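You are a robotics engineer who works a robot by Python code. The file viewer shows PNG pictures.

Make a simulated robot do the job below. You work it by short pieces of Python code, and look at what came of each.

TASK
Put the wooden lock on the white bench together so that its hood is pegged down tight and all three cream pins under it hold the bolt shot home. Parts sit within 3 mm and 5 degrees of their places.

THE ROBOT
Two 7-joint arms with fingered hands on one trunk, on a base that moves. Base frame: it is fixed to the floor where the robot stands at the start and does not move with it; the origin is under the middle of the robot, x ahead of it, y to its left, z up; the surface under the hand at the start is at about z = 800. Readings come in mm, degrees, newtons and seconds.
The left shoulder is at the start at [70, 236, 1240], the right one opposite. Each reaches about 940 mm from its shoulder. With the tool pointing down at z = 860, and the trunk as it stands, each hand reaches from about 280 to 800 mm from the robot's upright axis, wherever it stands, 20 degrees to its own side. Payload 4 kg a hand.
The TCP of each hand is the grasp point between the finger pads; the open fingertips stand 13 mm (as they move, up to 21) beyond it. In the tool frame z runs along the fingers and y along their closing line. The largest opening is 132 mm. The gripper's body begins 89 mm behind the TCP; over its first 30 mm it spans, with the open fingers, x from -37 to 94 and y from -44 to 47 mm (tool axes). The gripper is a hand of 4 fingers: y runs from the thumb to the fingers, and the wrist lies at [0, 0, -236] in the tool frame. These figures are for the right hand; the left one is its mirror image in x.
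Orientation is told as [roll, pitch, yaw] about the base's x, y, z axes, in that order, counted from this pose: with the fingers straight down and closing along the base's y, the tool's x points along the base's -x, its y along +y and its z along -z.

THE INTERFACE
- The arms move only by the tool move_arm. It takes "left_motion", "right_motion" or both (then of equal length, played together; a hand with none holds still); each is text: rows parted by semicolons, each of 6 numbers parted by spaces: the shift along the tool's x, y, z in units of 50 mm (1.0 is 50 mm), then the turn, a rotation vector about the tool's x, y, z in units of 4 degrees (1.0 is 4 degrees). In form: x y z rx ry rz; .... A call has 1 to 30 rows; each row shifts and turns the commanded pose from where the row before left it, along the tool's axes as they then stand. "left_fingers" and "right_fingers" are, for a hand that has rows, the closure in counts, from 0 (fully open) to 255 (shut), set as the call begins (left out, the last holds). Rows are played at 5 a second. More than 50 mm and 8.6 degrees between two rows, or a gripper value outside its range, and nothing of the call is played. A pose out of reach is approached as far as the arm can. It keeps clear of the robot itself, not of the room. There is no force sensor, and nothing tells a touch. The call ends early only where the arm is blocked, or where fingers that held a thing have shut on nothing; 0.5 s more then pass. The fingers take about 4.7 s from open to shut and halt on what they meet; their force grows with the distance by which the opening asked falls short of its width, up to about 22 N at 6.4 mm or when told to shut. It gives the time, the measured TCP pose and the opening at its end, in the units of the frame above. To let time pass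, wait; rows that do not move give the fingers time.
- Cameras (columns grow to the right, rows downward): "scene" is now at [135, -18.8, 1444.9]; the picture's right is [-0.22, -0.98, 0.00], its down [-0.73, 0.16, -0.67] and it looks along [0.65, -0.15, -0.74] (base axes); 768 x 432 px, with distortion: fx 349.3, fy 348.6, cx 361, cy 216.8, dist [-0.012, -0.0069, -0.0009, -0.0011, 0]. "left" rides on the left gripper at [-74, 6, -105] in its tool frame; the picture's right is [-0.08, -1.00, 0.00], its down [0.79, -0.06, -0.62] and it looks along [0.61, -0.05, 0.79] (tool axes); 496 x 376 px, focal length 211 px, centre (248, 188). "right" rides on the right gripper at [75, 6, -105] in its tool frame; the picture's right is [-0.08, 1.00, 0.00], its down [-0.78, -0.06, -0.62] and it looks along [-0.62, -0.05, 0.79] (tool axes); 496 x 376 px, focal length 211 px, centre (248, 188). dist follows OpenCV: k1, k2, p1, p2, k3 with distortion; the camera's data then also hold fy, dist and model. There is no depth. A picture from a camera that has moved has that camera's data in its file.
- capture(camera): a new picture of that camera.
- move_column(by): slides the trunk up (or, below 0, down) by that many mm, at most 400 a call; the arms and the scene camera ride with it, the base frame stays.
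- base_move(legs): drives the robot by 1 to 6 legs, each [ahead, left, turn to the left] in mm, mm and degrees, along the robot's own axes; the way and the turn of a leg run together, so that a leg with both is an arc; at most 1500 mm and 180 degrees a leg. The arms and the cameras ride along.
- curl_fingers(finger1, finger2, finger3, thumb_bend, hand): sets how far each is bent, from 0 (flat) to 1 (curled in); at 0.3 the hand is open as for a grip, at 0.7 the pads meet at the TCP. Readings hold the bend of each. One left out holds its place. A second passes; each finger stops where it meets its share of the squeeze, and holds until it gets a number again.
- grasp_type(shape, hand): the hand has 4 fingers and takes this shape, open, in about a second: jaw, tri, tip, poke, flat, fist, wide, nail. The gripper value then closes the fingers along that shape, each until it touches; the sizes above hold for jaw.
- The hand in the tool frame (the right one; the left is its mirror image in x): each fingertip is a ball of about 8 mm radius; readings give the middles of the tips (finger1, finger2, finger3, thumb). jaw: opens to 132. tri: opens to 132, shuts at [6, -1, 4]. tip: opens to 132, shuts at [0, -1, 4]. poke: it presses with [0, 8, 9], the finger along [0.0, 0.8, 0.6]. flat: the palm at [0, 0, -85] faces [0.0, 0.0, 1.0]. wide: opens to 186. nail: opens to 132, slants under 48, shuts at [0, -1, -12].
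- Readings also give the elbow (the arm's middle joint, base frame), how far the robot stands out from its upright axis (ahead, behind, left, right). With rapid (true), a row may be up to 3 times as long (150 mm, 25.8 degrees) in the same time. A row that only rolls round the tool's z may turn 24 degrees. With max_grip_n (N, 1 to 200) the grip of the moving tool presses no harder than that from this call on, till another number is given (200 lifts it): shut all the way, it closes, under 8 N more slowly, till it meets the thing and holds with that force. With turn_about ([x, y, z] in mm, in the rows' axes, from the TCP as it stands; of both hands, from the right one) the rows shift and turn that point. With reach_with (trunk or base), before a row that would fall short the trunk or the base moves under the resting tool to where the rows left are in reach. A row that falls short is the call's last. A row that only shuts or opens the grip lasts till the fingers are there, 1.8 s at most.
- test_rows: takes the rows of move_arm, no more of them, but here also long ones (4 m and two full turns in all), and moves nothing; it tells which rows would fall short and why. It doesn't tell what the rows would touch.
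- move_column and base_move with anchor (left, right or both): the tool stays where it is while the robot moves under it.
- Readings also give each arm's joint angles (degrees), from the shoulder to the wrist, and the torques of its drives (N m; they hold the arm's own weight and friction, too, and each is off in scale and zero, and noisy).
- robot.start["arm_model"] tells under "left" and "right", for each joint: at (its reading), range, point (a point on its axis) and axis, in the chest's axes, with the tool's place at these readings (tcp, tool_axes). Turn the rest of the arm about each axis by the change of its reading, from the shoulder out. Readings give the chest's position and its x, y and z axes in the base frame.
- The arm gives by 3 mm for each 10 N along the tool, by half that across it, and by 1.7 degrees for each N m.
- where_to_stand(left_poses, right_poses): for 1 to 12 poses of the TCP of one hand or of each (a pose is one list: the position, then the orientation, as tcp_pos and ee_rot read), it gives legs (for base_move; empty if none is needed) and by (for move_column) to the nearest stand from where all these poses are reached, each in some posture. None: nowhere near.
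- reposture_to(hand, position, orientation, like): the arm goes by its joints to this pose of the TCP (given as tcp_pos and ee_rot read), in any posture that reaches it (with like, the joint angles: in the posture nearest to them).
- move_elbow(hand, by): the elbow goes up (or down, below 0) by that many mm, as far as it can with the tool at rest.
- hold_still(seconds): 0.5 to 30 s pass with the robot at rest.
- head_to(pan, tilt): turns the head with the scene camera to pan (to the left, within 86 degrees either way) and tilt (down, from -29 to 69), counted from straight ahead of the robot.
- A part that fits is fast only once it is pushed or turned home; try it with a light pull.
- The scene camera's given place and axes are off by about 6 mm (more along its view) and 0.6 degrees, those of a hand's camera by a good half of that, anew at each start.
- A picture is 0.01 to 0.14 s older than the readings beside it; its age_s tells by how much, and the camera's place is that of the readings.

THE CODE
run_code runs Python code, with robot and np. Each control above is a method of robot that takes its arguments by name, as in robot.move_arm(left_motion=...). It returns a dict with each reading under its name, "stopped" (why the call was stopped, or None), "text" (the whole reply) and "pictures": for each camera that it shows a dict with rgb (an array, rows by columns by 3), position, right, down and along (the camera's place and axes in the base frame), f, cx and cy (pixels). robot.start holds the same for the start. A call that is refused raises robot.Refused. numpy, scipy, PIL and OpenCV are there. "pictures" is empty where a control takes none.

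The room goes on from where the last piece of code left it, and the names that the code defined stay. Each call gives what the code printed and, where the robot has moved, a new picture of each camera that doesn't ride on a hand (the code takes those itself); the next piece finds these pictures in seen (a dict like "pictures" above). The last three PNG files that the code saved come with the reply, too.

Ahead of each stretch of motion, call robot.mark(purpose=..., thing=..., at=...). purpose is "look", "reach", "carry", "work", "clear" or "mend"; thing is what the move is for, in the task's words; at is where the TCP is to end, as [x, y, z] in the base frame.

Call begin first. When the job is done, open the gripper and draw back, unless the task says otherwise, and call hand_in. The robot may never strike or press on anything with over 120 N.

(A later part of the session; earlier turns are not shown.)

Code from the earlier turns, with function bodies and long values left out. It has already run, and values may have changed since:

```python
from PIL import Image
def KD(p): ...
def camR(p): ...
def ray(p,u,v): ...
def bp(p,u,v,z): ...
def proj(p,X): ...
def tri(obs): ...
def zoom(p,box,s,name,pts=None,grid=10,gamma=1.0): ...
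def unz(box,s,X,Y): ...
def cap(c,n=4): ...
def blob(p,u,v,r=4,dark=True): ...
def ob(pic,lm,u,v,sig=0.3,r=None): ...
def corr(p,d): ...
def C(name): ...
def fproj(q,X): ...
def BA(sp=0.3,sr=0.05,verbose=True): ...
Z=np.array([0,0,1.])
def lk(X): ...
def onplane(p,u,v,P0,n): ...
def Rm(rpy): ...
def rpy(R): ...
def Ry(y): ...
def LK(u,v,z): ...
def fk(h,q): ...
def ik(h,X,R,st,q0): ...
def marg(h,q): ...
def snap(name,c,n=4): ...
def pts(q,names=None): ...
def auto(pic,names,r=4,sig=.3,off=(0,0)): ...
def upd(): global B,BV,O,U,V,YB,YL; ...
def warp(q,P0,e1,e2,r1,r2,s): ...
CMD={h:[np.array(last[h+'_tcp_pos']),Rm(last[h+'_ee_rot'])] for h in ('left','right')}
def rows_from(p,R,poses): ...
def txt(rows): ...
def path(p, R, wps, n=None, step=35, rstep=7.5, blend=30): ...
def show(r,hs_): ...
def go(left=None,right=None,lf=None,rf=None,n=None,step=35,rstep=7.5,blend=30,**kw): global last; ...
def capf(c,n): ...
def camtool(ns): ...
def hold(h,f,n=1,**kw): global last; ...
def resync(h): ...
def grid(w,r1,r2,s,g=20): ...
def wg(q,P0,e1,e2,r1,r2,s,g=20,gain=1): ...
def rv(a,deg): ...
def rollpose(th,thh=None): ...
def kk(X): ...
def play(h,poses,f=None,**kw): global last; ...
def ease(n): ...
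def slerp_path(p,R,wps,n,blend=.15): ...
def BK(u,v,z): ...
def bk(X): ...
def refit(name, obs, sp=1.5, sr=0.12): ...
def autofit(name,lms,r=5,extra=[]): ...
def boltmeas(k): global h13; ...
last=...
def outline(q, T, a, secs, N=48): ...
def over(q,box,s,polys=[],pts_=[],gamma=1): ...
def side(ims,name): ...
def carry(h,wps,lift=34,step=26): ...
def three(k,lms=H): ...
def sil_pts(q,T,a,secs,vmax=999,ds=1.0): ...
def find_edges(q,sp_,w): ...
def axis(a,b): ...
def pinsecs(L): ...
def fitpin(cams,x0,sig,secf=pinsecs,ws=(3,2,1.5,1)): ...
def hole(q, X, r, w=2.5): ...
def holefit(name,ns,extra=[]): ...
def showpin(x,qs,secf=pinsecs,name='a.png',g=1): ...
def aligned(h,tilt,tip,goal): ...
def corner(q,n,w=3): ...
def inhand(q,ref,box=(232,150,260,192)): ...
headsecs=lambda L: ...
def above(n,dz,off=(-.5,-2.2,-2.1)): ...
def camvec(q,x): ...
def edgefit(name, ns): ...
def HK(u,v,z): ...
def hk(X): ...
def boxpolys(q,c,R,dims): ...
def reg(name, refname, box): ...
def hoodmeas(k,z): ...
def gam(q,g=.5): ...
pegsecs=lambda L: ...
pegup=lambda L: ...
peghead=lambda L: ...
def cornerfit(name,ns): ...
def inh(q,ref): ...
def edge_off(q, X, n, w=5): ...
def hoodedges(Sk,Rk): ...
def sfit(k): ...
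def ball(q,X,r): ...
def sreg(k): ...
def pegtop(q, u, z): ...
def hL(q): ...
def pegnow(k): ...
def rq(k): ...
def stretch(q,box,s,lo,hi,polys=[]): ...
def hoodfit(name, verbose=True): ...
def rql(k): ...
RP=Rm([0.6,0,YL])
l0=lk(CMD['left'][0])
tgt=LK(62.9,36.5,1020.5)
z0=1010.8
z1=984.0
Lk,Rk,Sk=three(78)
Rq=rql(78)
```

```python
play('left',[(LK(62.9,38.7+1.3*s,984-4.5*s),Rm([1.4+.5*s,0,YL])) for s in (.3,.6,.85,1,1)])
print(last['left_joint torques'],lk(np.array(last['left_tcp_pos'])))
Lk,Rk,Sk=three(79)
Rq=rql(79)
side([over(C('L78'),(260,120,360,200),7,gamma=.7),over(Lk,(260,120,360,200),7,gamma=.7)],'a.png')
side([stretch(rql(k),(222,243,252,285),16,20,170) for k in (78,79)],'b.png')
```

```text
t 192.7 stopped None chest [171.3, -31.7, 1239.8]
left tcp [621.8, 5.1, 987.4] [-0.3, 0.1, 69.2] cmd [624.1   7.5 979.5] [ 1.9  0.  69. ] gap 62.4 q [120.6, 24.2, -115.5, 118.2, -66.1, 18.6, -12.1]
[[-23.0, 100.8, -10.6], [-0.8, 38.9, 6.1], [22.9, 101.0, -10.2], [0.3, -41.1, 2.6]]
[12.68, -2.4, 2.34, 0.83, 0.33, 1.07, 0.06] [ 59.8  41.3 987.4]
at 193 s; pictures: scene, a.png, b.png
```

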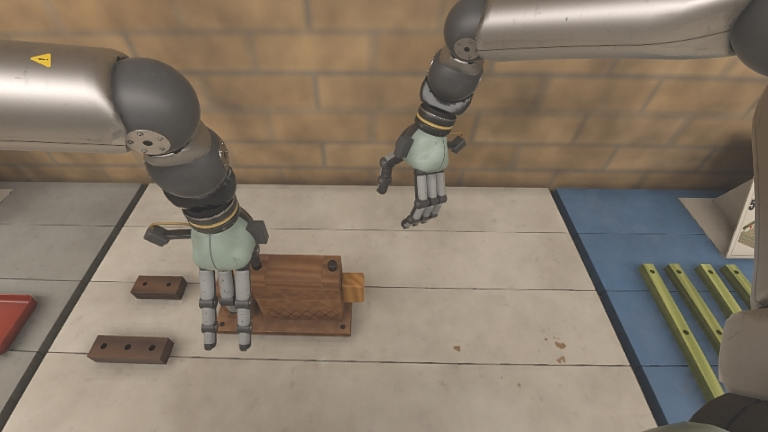

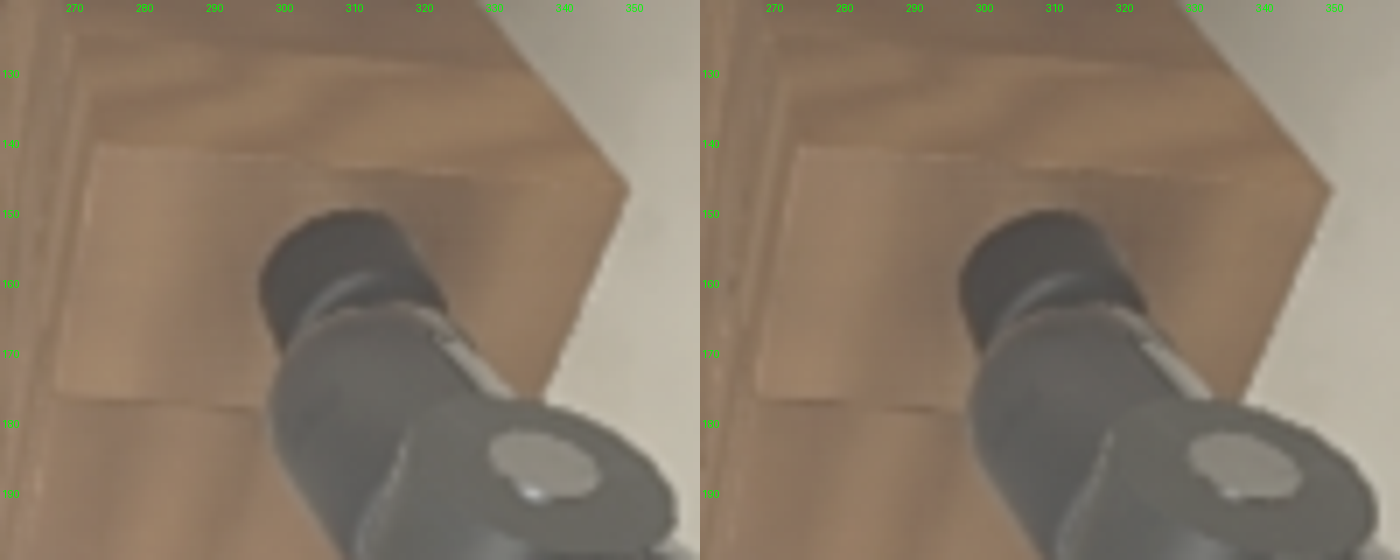

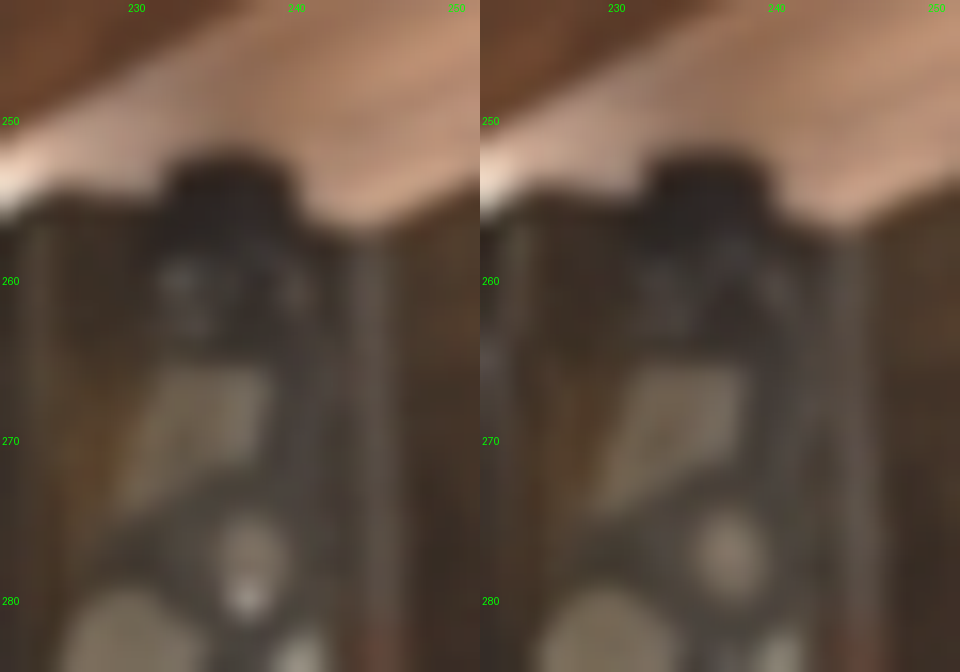

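```python
tgt=LK(62.7,-4.2,977.0)
robot.mark(purpose="reach",thing="second peg",at=[float(x) for x in tgt])
P=[(38.7,984,1.4),(37,989,.8),(33,993.5,.8),(24,995.5,1.3),(13,995,1.9),(3,992.5,2.4),(-2.5,987.5,2.7),(-4.2,982,2.8),(-4.2,978.5,2.8),(-4.2,977,2.8)]
play('left',[(LK(62.8,v,z),Rm([r,0,YL])) for v,z,r in P],f=196)
print(last['left_joint torques'],lk(np.array(last['left_tcp_pos'])))
Lk,Rk,Sk=three(80)
Rq=rql(80)
q=hoodfit('L80')
x,t=fitpin([(q,999)],np.array([62.85,0,974.3,0,0,11.5]),np.array([.4,1,2,.5,.5,.3]),peghead)
side([over(q,(200,100,300,270),5,outline(q,LK(*x[:3]),axis(*x[3:5]),peghead(x[5])),gamma=.7),over(Lk,(200,100,300,270),5,gamma=.7)],'a.png')
side([stretch(Rq,(212,220,302,290),12,20,170)],'b.png')
```

```text
t 195.0 stopped None chest [173.2, -31.8, 1239.7]
left tcp [660.6, -8.3, 976.2] [2.5, 0.1, 69.2] cmd [665.3  -8.4 977. ] [ 2.8  0.  69. ] gap 30.6 q [117.7, 19.6, -117.4, 106.5, -66.8, 22.4, -19.3]
[[-22.9, 103.7, -11.9], [-0.3, 22.4, 4.8], [23.5, 99.9, -9.7], [0.2, -25.0, 3.8]]
[27.72, 0.67, 6.81, -2.08, 0.31, -0.01, 0.04] [ 61.2   0.3 976.2]
L80 [-1.57, -0.08, -2.34, -0.04, 0.09, -0.17, -0.15] 56 rms 0.21
top [ 64.14   0.29 975.54] tilt [ 0.05 -0.13] L 11.4 sd [0.44 0.06 0.57 0.5  0.44 0.24] tip [ 64.15   0.26 964.12] n [92] rms 0.26
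at 195 s; pictures: scene, a.png, b.png
```

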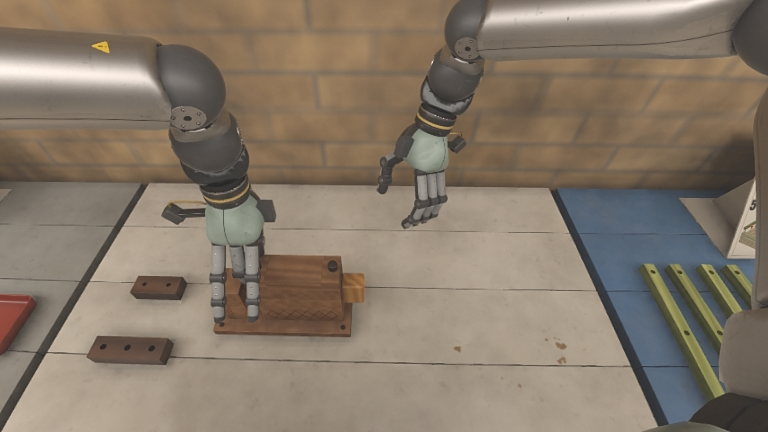

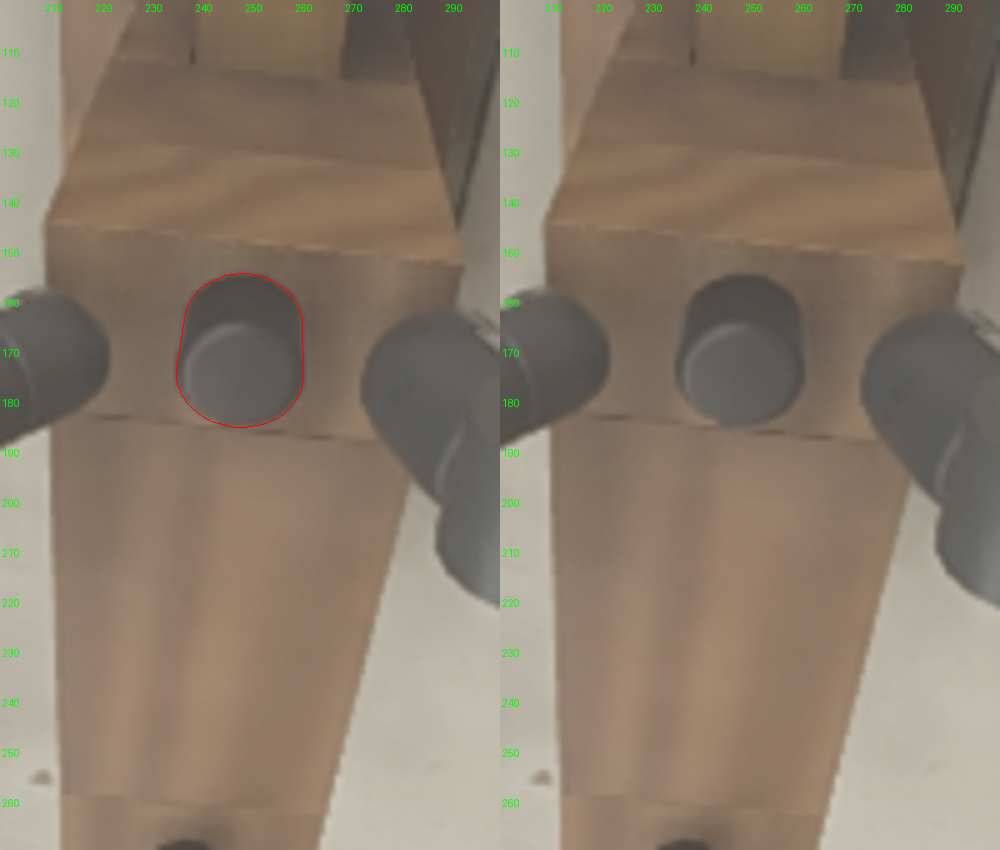

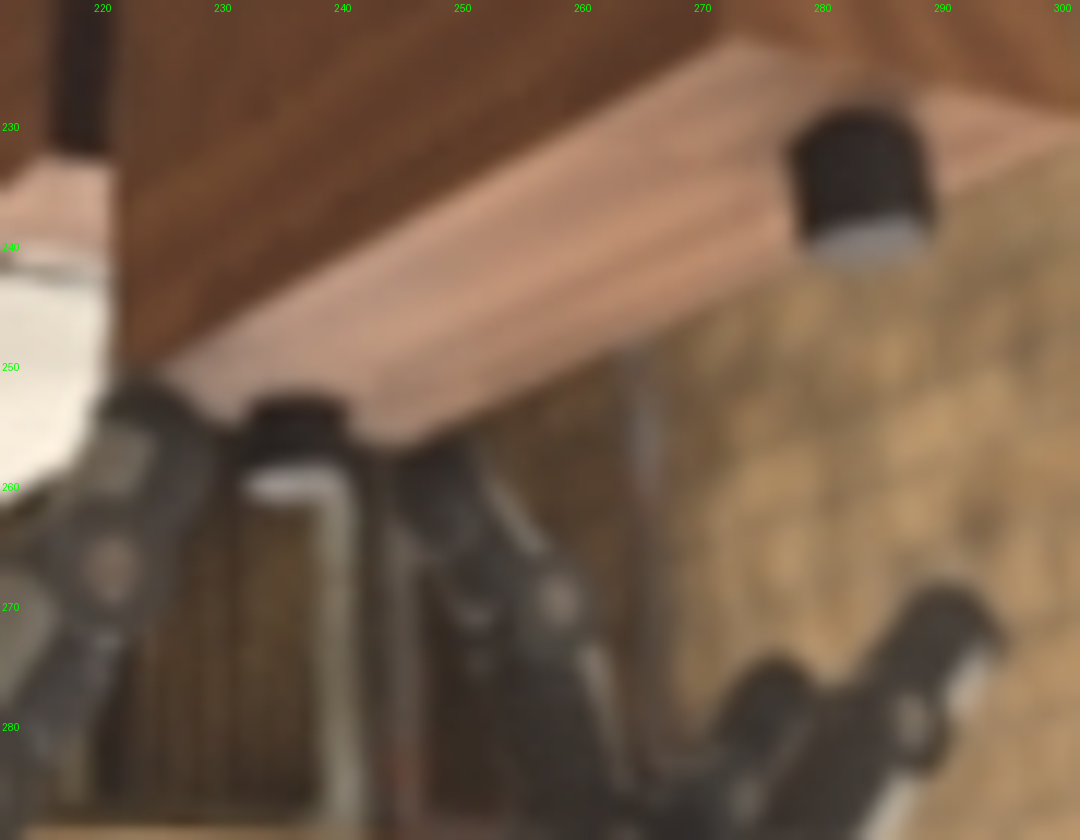

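```python
robot.mark(purpose="work",thing="second peg",at=[float(x) for x in LK(62.8,-4.2,979.5)])
hold('left',240,max_grip_n=6)
print(last['left_joint torques'])
L0=snap('L81','left',6)
p0,R0=CMD['left'][0].copy(),CMD['left'][1].copy()
if last['left_finger_gap']<16:
    play('left',[(p0+Z*d,R0) for d in (.9,1.8,2.5)])
print(last['left_joint torques'],lk(np.array(last['left_tcp_pos'])))
Lk,Rk,Sk=three(82)
side([over(C(n),(210,125,290,200),6,gamma=.7) for n in ('L80','L81','L82')],'a.png')
side([stretch(rql(k),(216,240,256,285),14,20,170) for k in (80,82)],'b.png')
```

```text
t 200.1 stopped None chest [173.7, -31.9, 1239.7]
left tcp [662.7, -7.2, 975.4] [2.3, 0.1, 69.3] cmd [665.3  -8.4 977. ] [ 2.8  0.  69. ] gap 24.5 q [117.7, 19.7, -117.3, 106.6, -66.7, 22.0, -19.1]
[[-22.8, 77.9, 4.3], [-0.7, 15.1, 3.6], [22.6, 77.9, 3.6], [0.4, -21.5, 3.1]]
[26.39, 0.2, 6.99, -0.83, 0.16, 1.08, -0.01]
[26.39, 0.2, 6.99, -0.83, 0.16, 1.08, -0.01] [ 63.   -1.3 975.4]
at 211 s; pictures: scene, a.png, b.png
```

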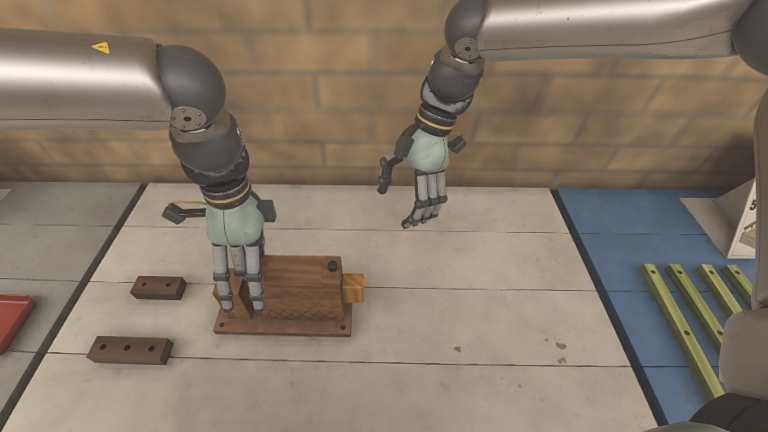

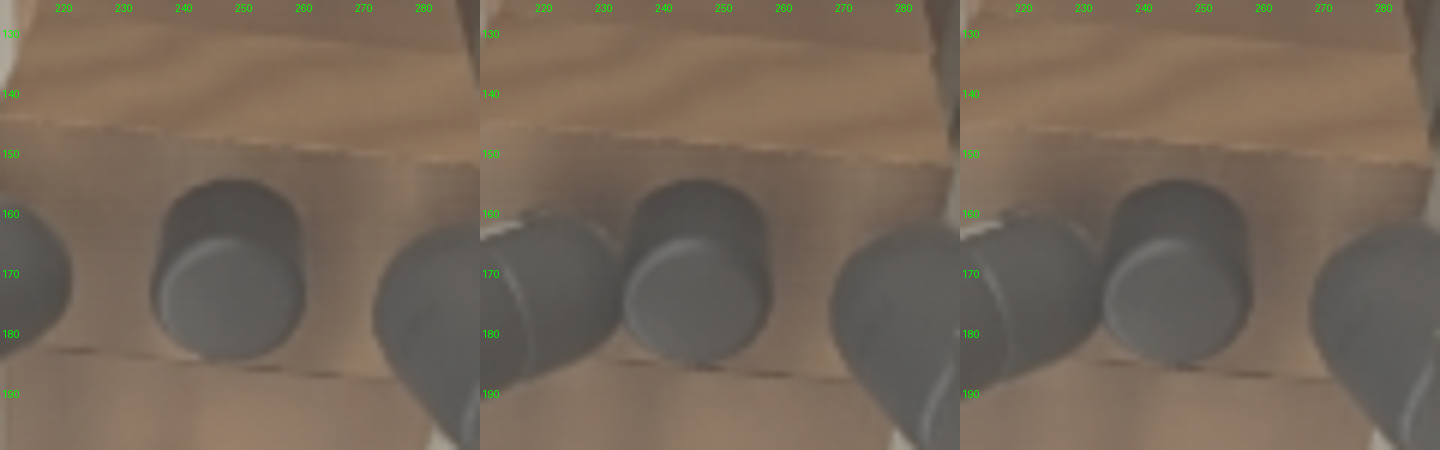

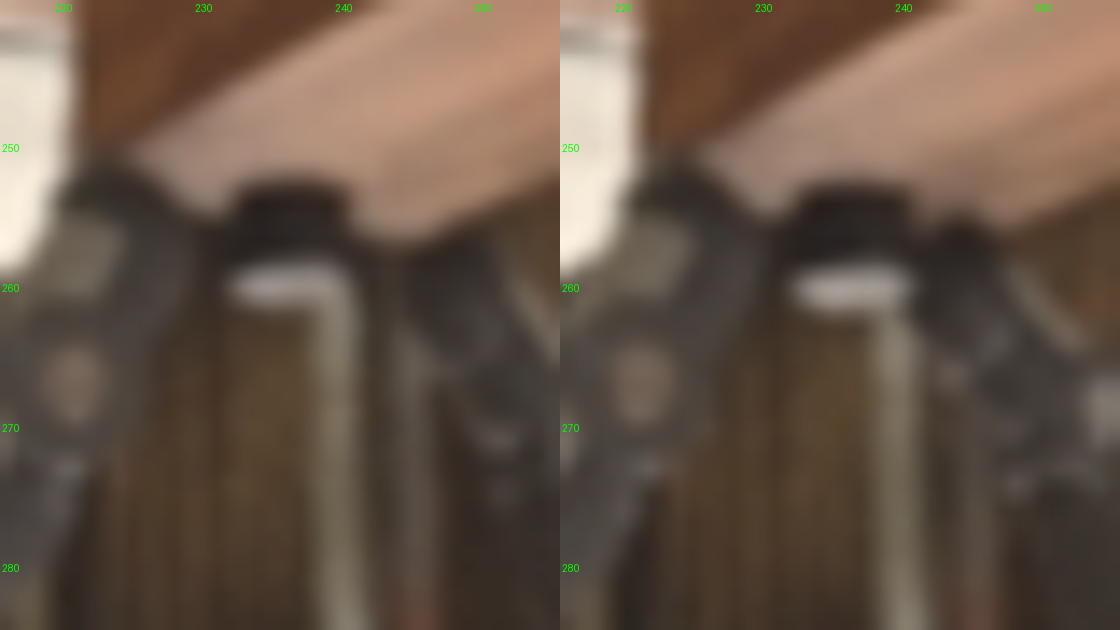

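```python
robot.mark(purpose="work",thing="second peg",at=[float(x) for x in LK(62.8,-4.2,981)])
p0,R0=CMD['left'][0].copy(),CMD['left'][1].copy()
play('left',[(p0+Z*d,R0) for d in (.9,1.6,1.6,1.6,1.6,1.6)])
print(last['left_joint torques'],lk(np.array(last['left_tcp_pos'])))
L0=snap('L83','left',2)
if last['left_finger_gap']<16:
    p0=CMD['left'][0].copy()
    play('left',[(p0+Z*d,R0) for d in (.9,1.8,2.4)])
print(last['left_joint torques'],lk(np.array(last['left_tcp_pos'])))
snap('L84','left',2);snap('R84','right',3)
side([over(C(n),(210,125,295,200),5,gamma=.7) for n in ('L80','L83','L84')],'a.png')
side([stretch(rql(k),(216,240,256,285),14,20,170) for k in (80,84)],'b.png')
```

```text
t 212.2 stopped None chest [172.8, -32.9, 1239.5]
left tcp [661.9, -8.1, 976.7] [2.6, 0.1, 69.3] cmd [665.3  -8.4 978.6] [ 2.8  0.  69. ] gap 24.1 q [117.8, 19.6, -117.3, 106.4, -66.8, 22.4, -19.3]
[[-22.8, 77.9, 4.3], [-0.7, 15.1, 3.6], [22.6, 77.9, 3.6], [0.0, -23.3, 3.7]]
[28.7, 0.13, 7.41, -1.22, 0.11, 0.83, 0.07] [ 61.9  -0.9 976.7]
[28.7, 0.13, 7.41, -1.22, 0.11, 0.83, 0.07] [ 61.9  -0.9 976.7]
at 216 s; pictures: scene, a.png, b.png
```

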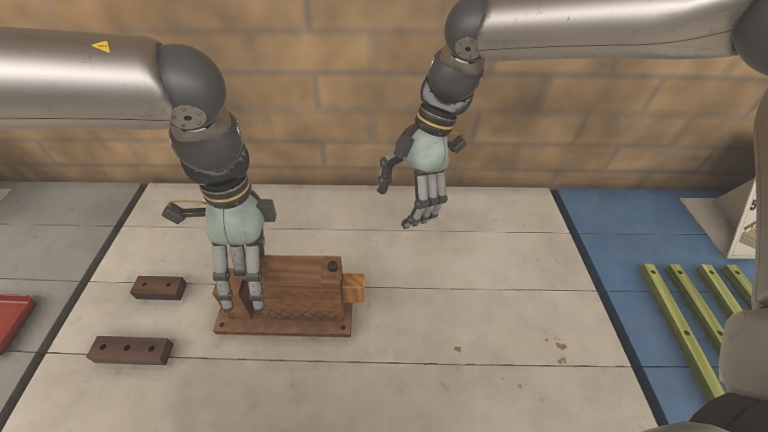

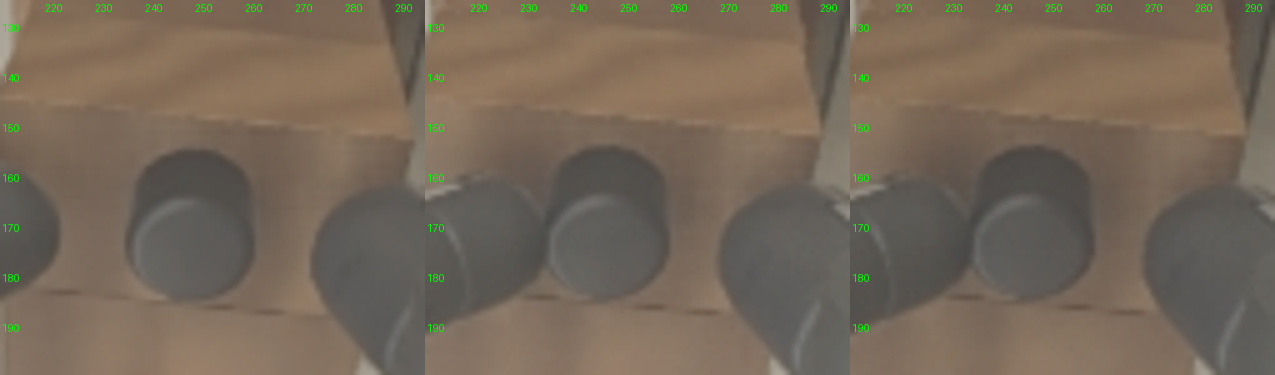

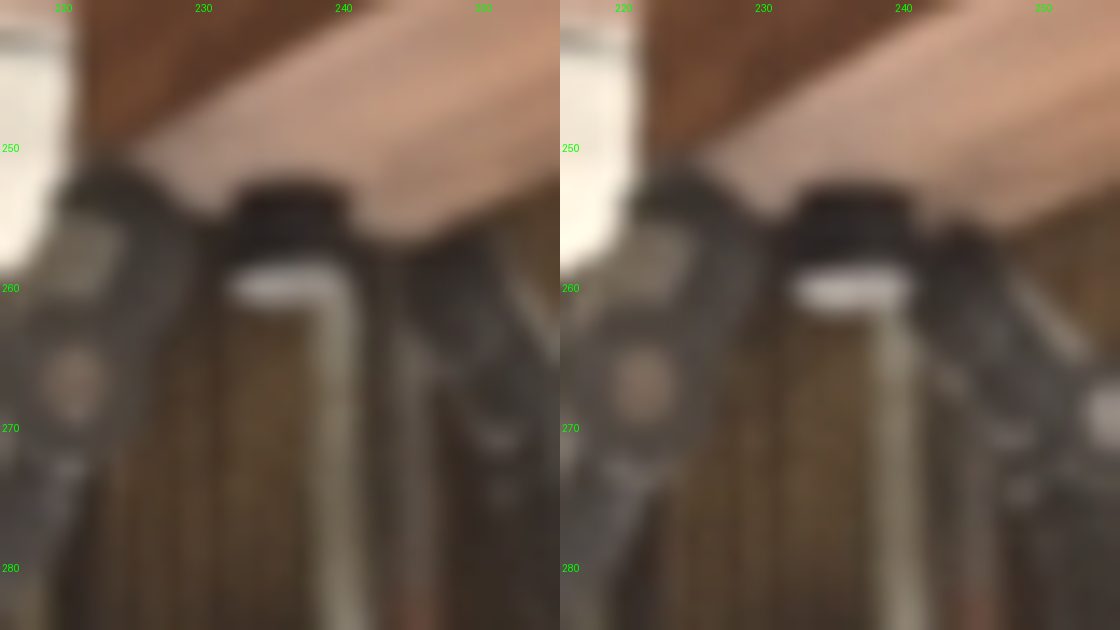

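```python
tgt=LK(-62.2,37.2,994.5)
robot.mark(purpose="reach",thing="first peg",at=[float(x) for x in tgt])
P=[(62.8,-4.2,978.8,2.8),(62.8,-4.2,980,2.8),(62,-3.8,984,2.7),(57,-2,991,2.5),(44,2,997,2.2),(24,9,1001,1.8),(0,17,1002.5,1.4),(-24,25,1002,1.1),(-44,32,1000.5,.8),(-57,36,998,.6),(-61.5,37.1,996,.6),(-62.2,37.2,994.5,.6)]
play('left',[(LK(u,v,z),Rm([r,0,YL])) for u,v,z,r in P],f=133,max_grip_n=200)
print(last['left_joint torques'],lk(np.array(last['left_tcp_pos'])))
Lk,Rk,Sk=three(85)
side([over(C('L76'),(260,120,360,210),6,gamma=.7),over(Lk,(260,120,360,210),6,gamma=.7)],'a.png')
side([stretch(rq(85),(212,215,312,290),9,20,170),over(Sk,(235,235,365,310),4,gamma=.8)],'b.png')
```

```text
t 219.4 stopped None chest [172.3, -33.1, 1239.0]
left tcp [577.7, -109.2, 992.2] [0.5, 0.2, 69.3] cmd [ 582.  -110.3  994.5] [ 0.6  0.  69. ] gap 62.9 q [117.8, 6.7, -107.3, 110.5, -67.2, 21.4, 0.1]
[[-22.5, 103.4, -11.1], [-0.1, 39.6, 5.7], [23.2, 102.6, -11.9], [0.7, -40.5, 4.6]]
[26.08, 4.05, 7.37, -2.03, 0.29, -0.03, -0.05] [-62.7  41.6 992.2]
at 219 s; pictures: scene, a.png, b.png
```

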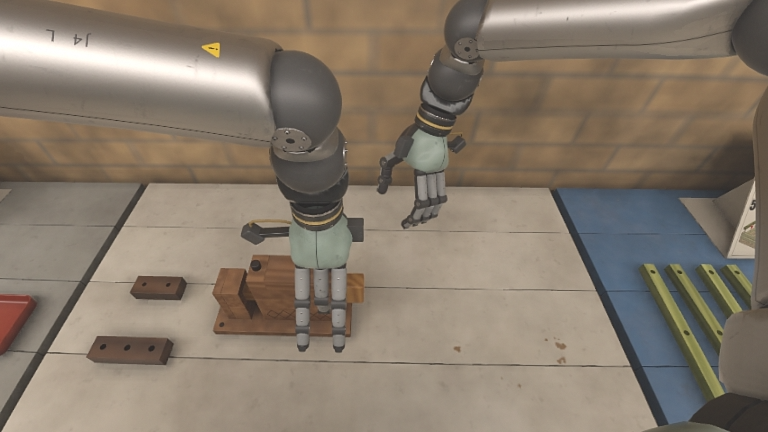

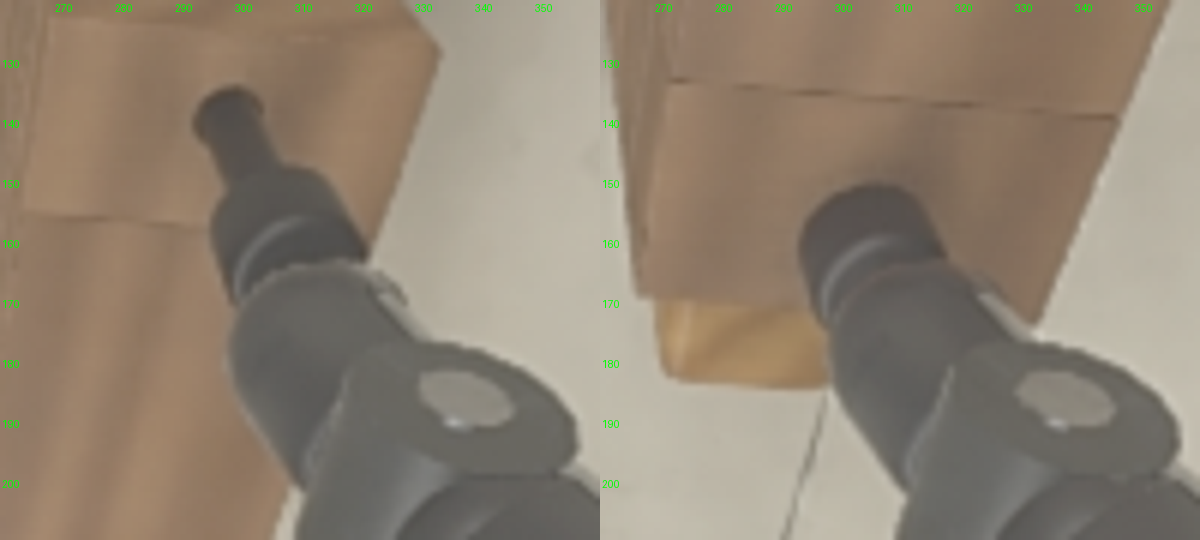

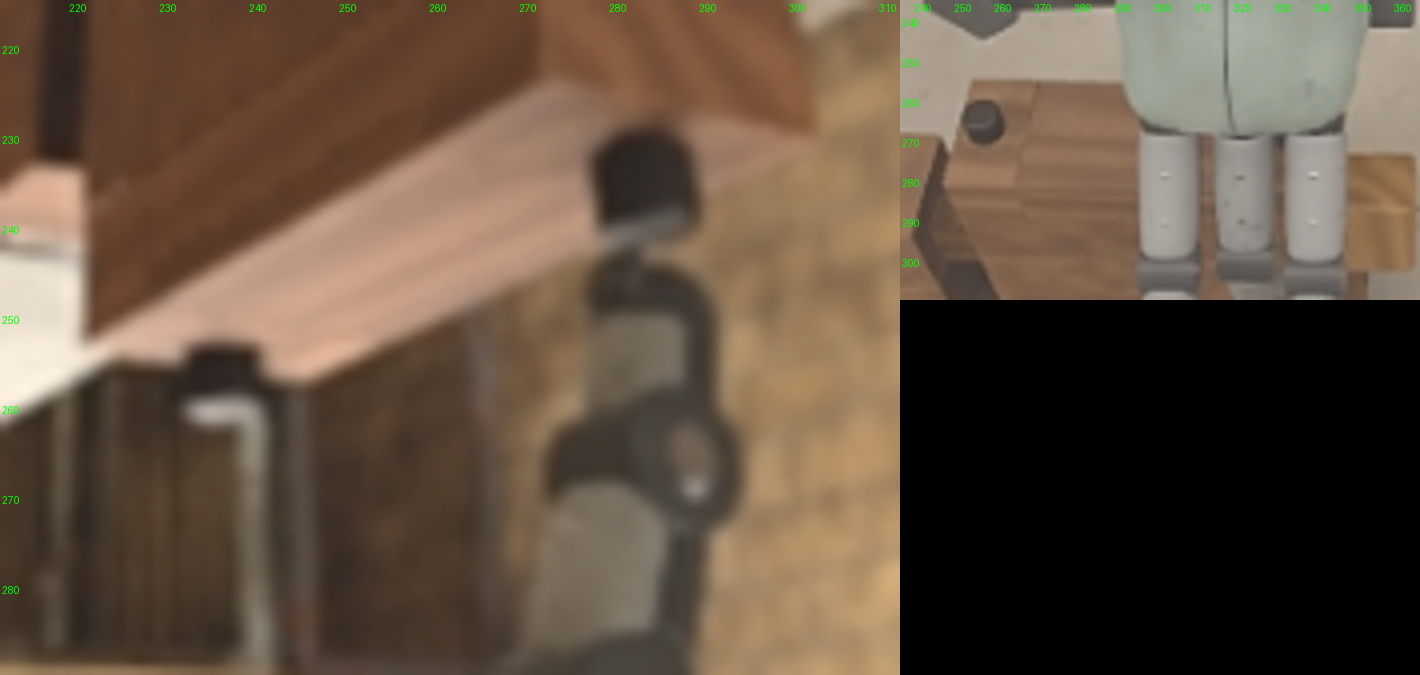

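```python
robot.mark(purpose="work",thing="first peg",at=[float(x) for x in LK(-62.2,41.6,979.5)])
P=[(37.9,993,.6),(38.2,991,.6),(38.9,988.8,.85),(39.7,986.5,1.15),(40.3,984.2,1.4),(40.9,982,1.6),(41.4,980.4,1.8),(41.6,979.5,1.9),(41.6,979.5,1.9)]
play('left',[(LK(-62.2,v,z),Rm([r,0,YL])) for v,z,r in P])
print(last['left_joint torques'],lk(np.array(last['left_tcp_pos'])))
Lk,Rk,Sk=three(86)
side([over(C('L85'),(260,120,360,210),6,gamma=.7),over(Lk,(260,120,360,210),6,gamma=.7)],'a.png')
side([stretch(rq(k),(265,215,305,275),14,20,170,outline(rq(k),LK(-62.85,0,974),-Z,peghead(11.5))) for k in (85,86)],'b.png')
```

```text
t 221.5 stopped None chest [172.2, -30.6, 1239.3]
left tcp [577.6, -108.4, 986.9] [-0.2, 0.0, 69.3] cmd [ 577.9 -108.8  979.5] [ 1.9  0.  69. ] gap 63.4 q [117.1, 6.6, -107.5, 111.1, -67.0, 19.6, 0.8]
[[-22.5, 103.4, -11.1], [-0.1, 39.6, 5.7], [23.2, 102.6, -11.9], [0.1, -41.7, 2.7]]
[13.84, 0.06, 2.75, 1.04, 0.74, 1.39, 0.03] [-62.   42.  986.9]
at 222 s; pictures: scene, a.png, b.png
```

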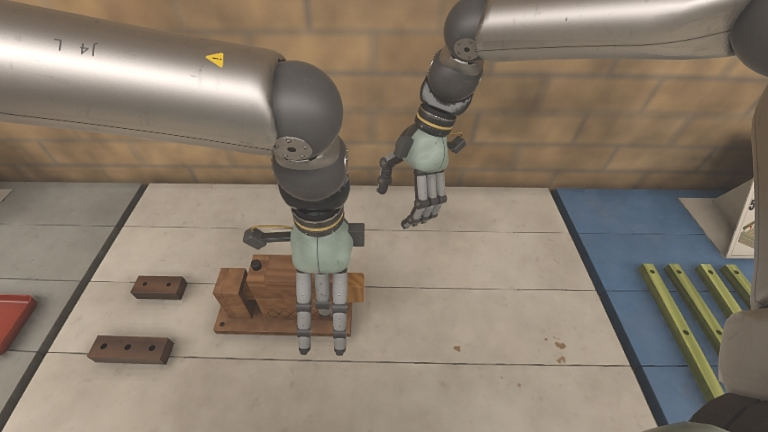

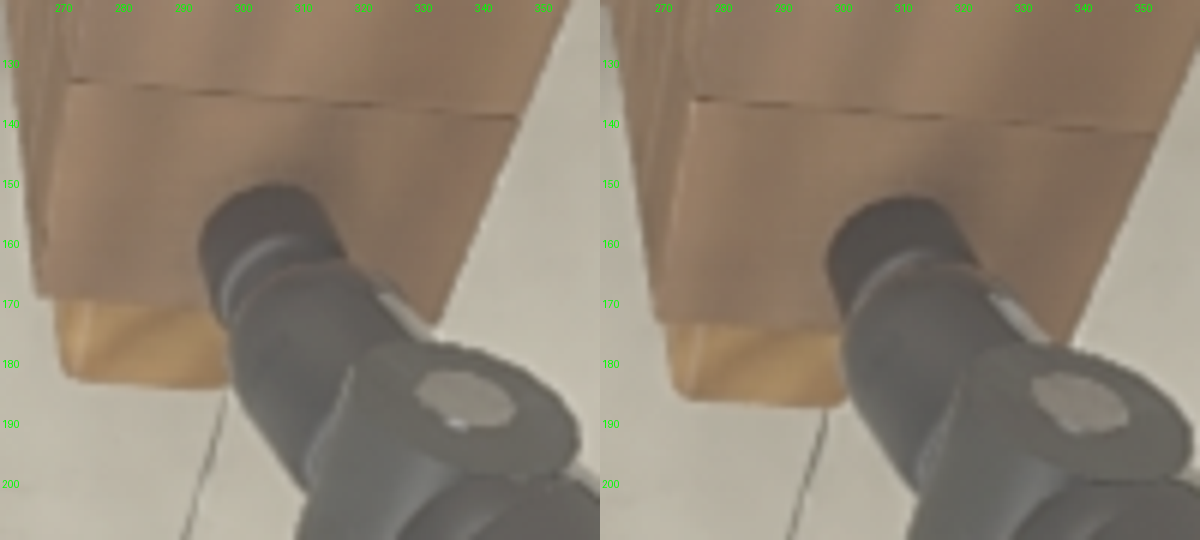

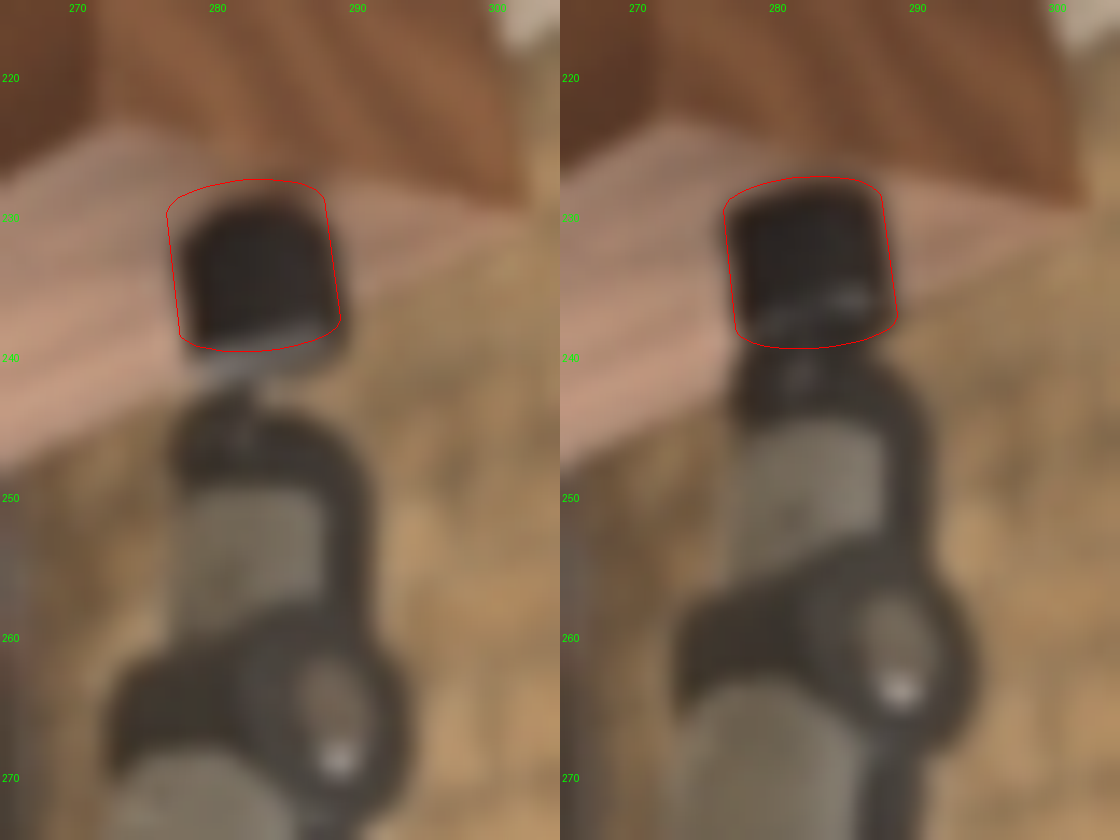

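```python
tgt=LK(0,-3.3,955)
robot.mark(purpose="reach",thing="hood",at=[float(x) for x in tgt])
P=[(-62.2,40.3,984,1.4),(-62.2,38.4,989.5,.7),(-58,35,995,.6),(-47,27,997.5,.6),(-32,17,996,.6),(-17,7,991,.6),(-6,0,983,.6),(-1,-2.9,973,.6),(0,-3.3,964,.6),(0,-3.3,958,.6),(0,-3.3,955,.6)]
play('left',[(LK(u,v,z),Rm([r,0,YL])) for u,v,z,r in P],f=118)
print(last['left_joint torques'],lk(np.array(last['left_tcp_pos'])))
Lk,Rk,Sk=three(87)
Image.fromarray(Lk['rgb']).resize((992,752)).save('a.png')
side([stretch(rq(87),(212,195,312,275),11,20,170,outline(rq(87),LK(-62.85,0,974),-Z,peghead(11.5))+outline(rql(87),LK(62.85,0,974),-Z,peghead(11.5)))],'b.png')
```

```text
t 224.0 stopped None chest [172.6, -33.4, 1240.8]
left tcp [637.0, -65.7, 953.2] [0.6, -0.1, 68.9] cmd [642.  -66.7 955. ] [ 0.6  0.  69. ] gap 70.5 q [114.4, 11.7, -115.2, 105.9, -64.6, 18.1, -11.2]
[[-22.5, 103.4, -11.1], [0.0, 42.6, 4.9], [23.2, 102.6, -11.9], [0.3, -44.5, 3.9]]
[28.94, 1.99, 7.01, -1.68, 0.23, -0.02, 0.05] [ -0.8   1.8 953.2]
at 224 s; pictures: scene, a.png, b.png
```

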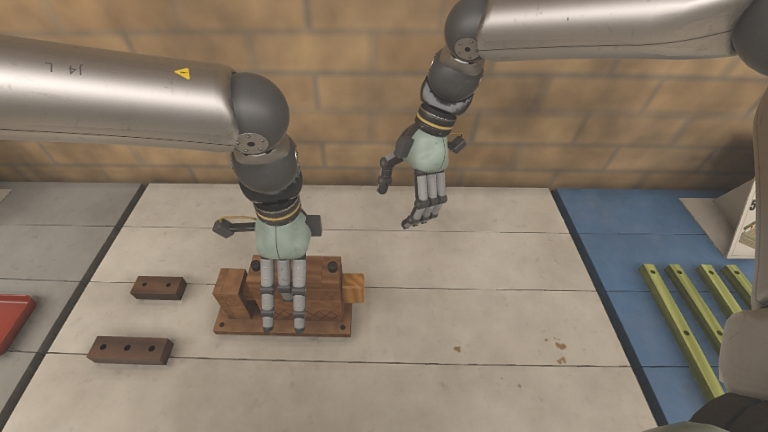

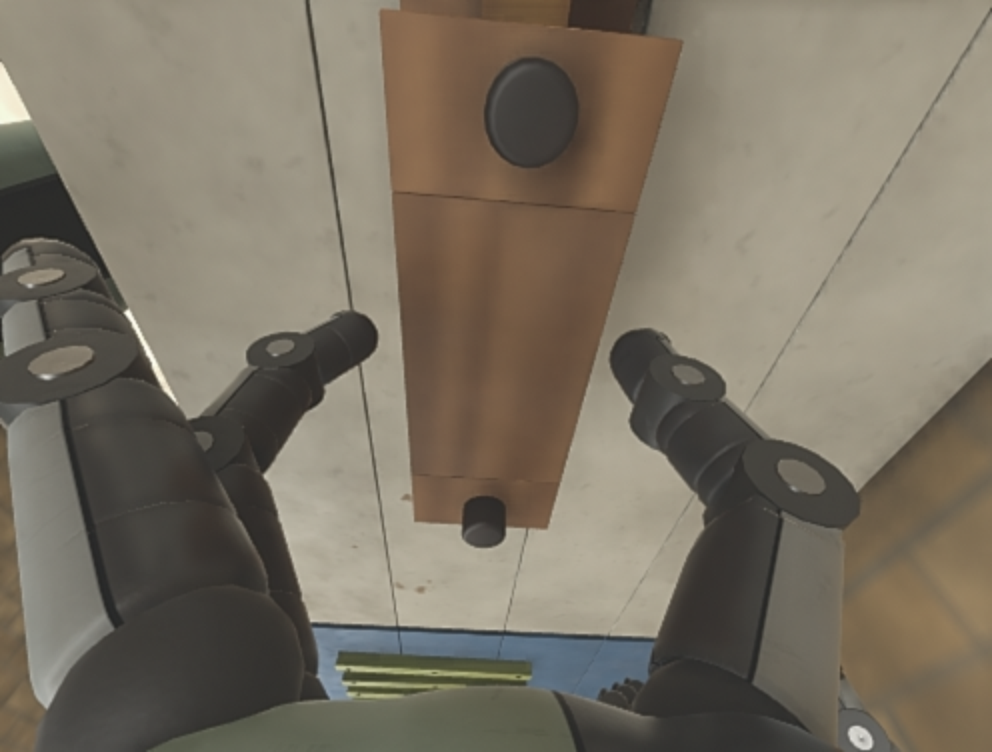

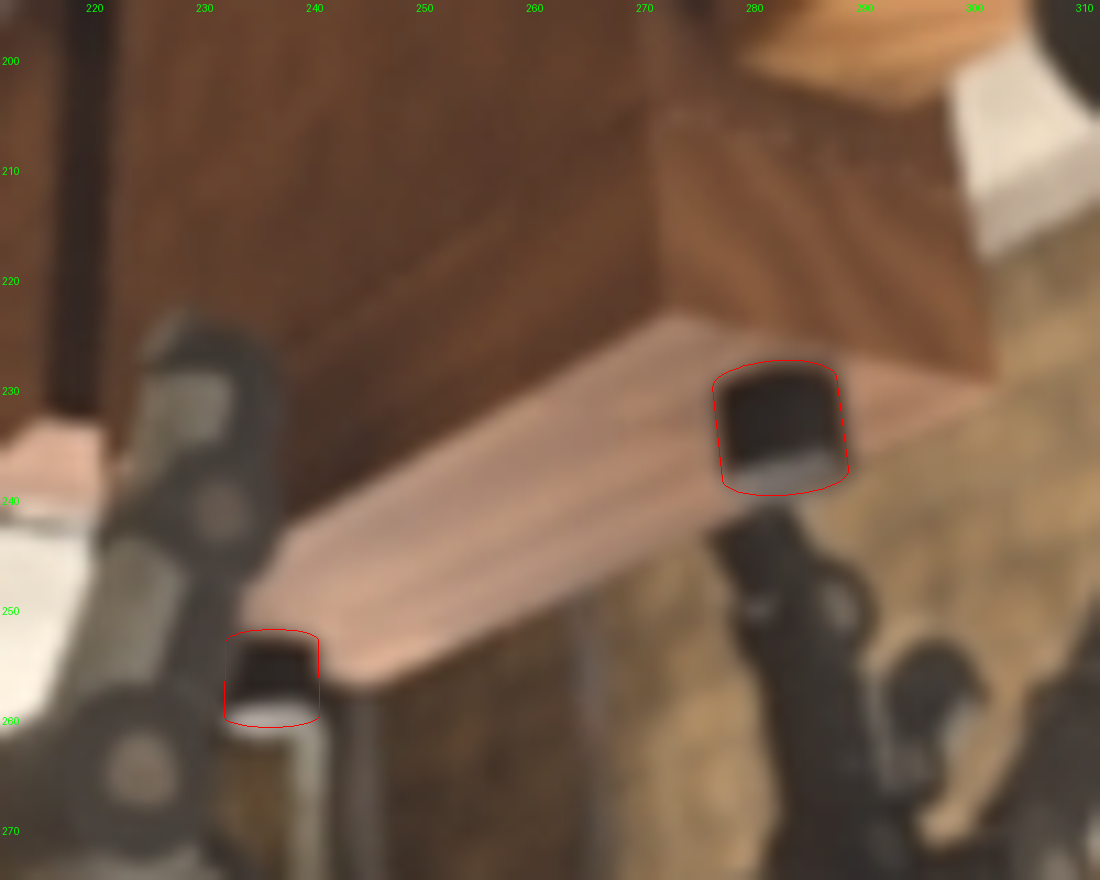

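```python
robot.mark(purpose="work",thing="hood",at=[float(x) for x in LK(0,-3.3,958)])
hold('left',175,max_grip_n=9)
print(last['left_joint torques'],lk(np.array(last['left_tcp_pos'])))
snap('L88','left',1)
p0,R0=CMD['left'][0].copy(),CMD['left'][1].copy()
play('left',[(p0+Z*d,R0) for d in (1,2.1,3)])
print(last['left_joint torques'],lk(np.array(last['left_tcp_pos'])))
snap('L89','left',1);snap('R89','right',3)
side([over(C(n),(170,0,360,290),3,gamma=.8) for n in ('L88','L89')],'a.png')
side([stretch(rq(k),(212,195,312,275),7,20,170,outline(rq(k),LK(-62.85,0,974),-Z,peghead(11.5))+outline(rql(k),LK(62.85,0,974),-Z,peghead(11.5))) for k in (87,89)],'b.png')
```

```text
t 225.3 stopped None chest [172.5, -33.4, 1240.9]
left tcp [637.1, -65.8, 953.5] [0.6, 0.0, 68.9] cmd [642.  -66.7 955. ] [ 0.6  0.  69. ] gap 47.4 q [114.4, 11.7, -115.2, 105.9, -64.6, 18.0, -11.2]
[[-23.3, 91.7, -4.4], [0.1, 31.0, 5.4], [23.2, 93.1, -3.7], [0.4, -34.5, 3.1]]
[28.8, 2.57, 7.56, -1.28, 0.18, 0.2, 0.03] [ -0.9   1.7 953.5]
t 226.2 stopped None chest [172.8, -33.6, 1240.8]
left tcp [638.5, -66.6, 955.9] [0.7, 0.0, 68.9] cmd [642.  -66.7 958. ] [ 0.6  0.  69. ] gap 47.0 q [114.6, 11.8, -115.0, 105.9, -64.8, 18.4, -11.3]
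[[-22.8, 78.4, 4.8], [-0.1, 30.7, 5.1], [23.2, 79.1, 2.5], [-0.1, -34.0, 2.3]]
[32.11, 3.48, 8.35, -2.58, -0.03, -0.11, 0.05] [ -1.1   0.1 955.9]
at 226 s; pictures: scene, a.png, b.png
```

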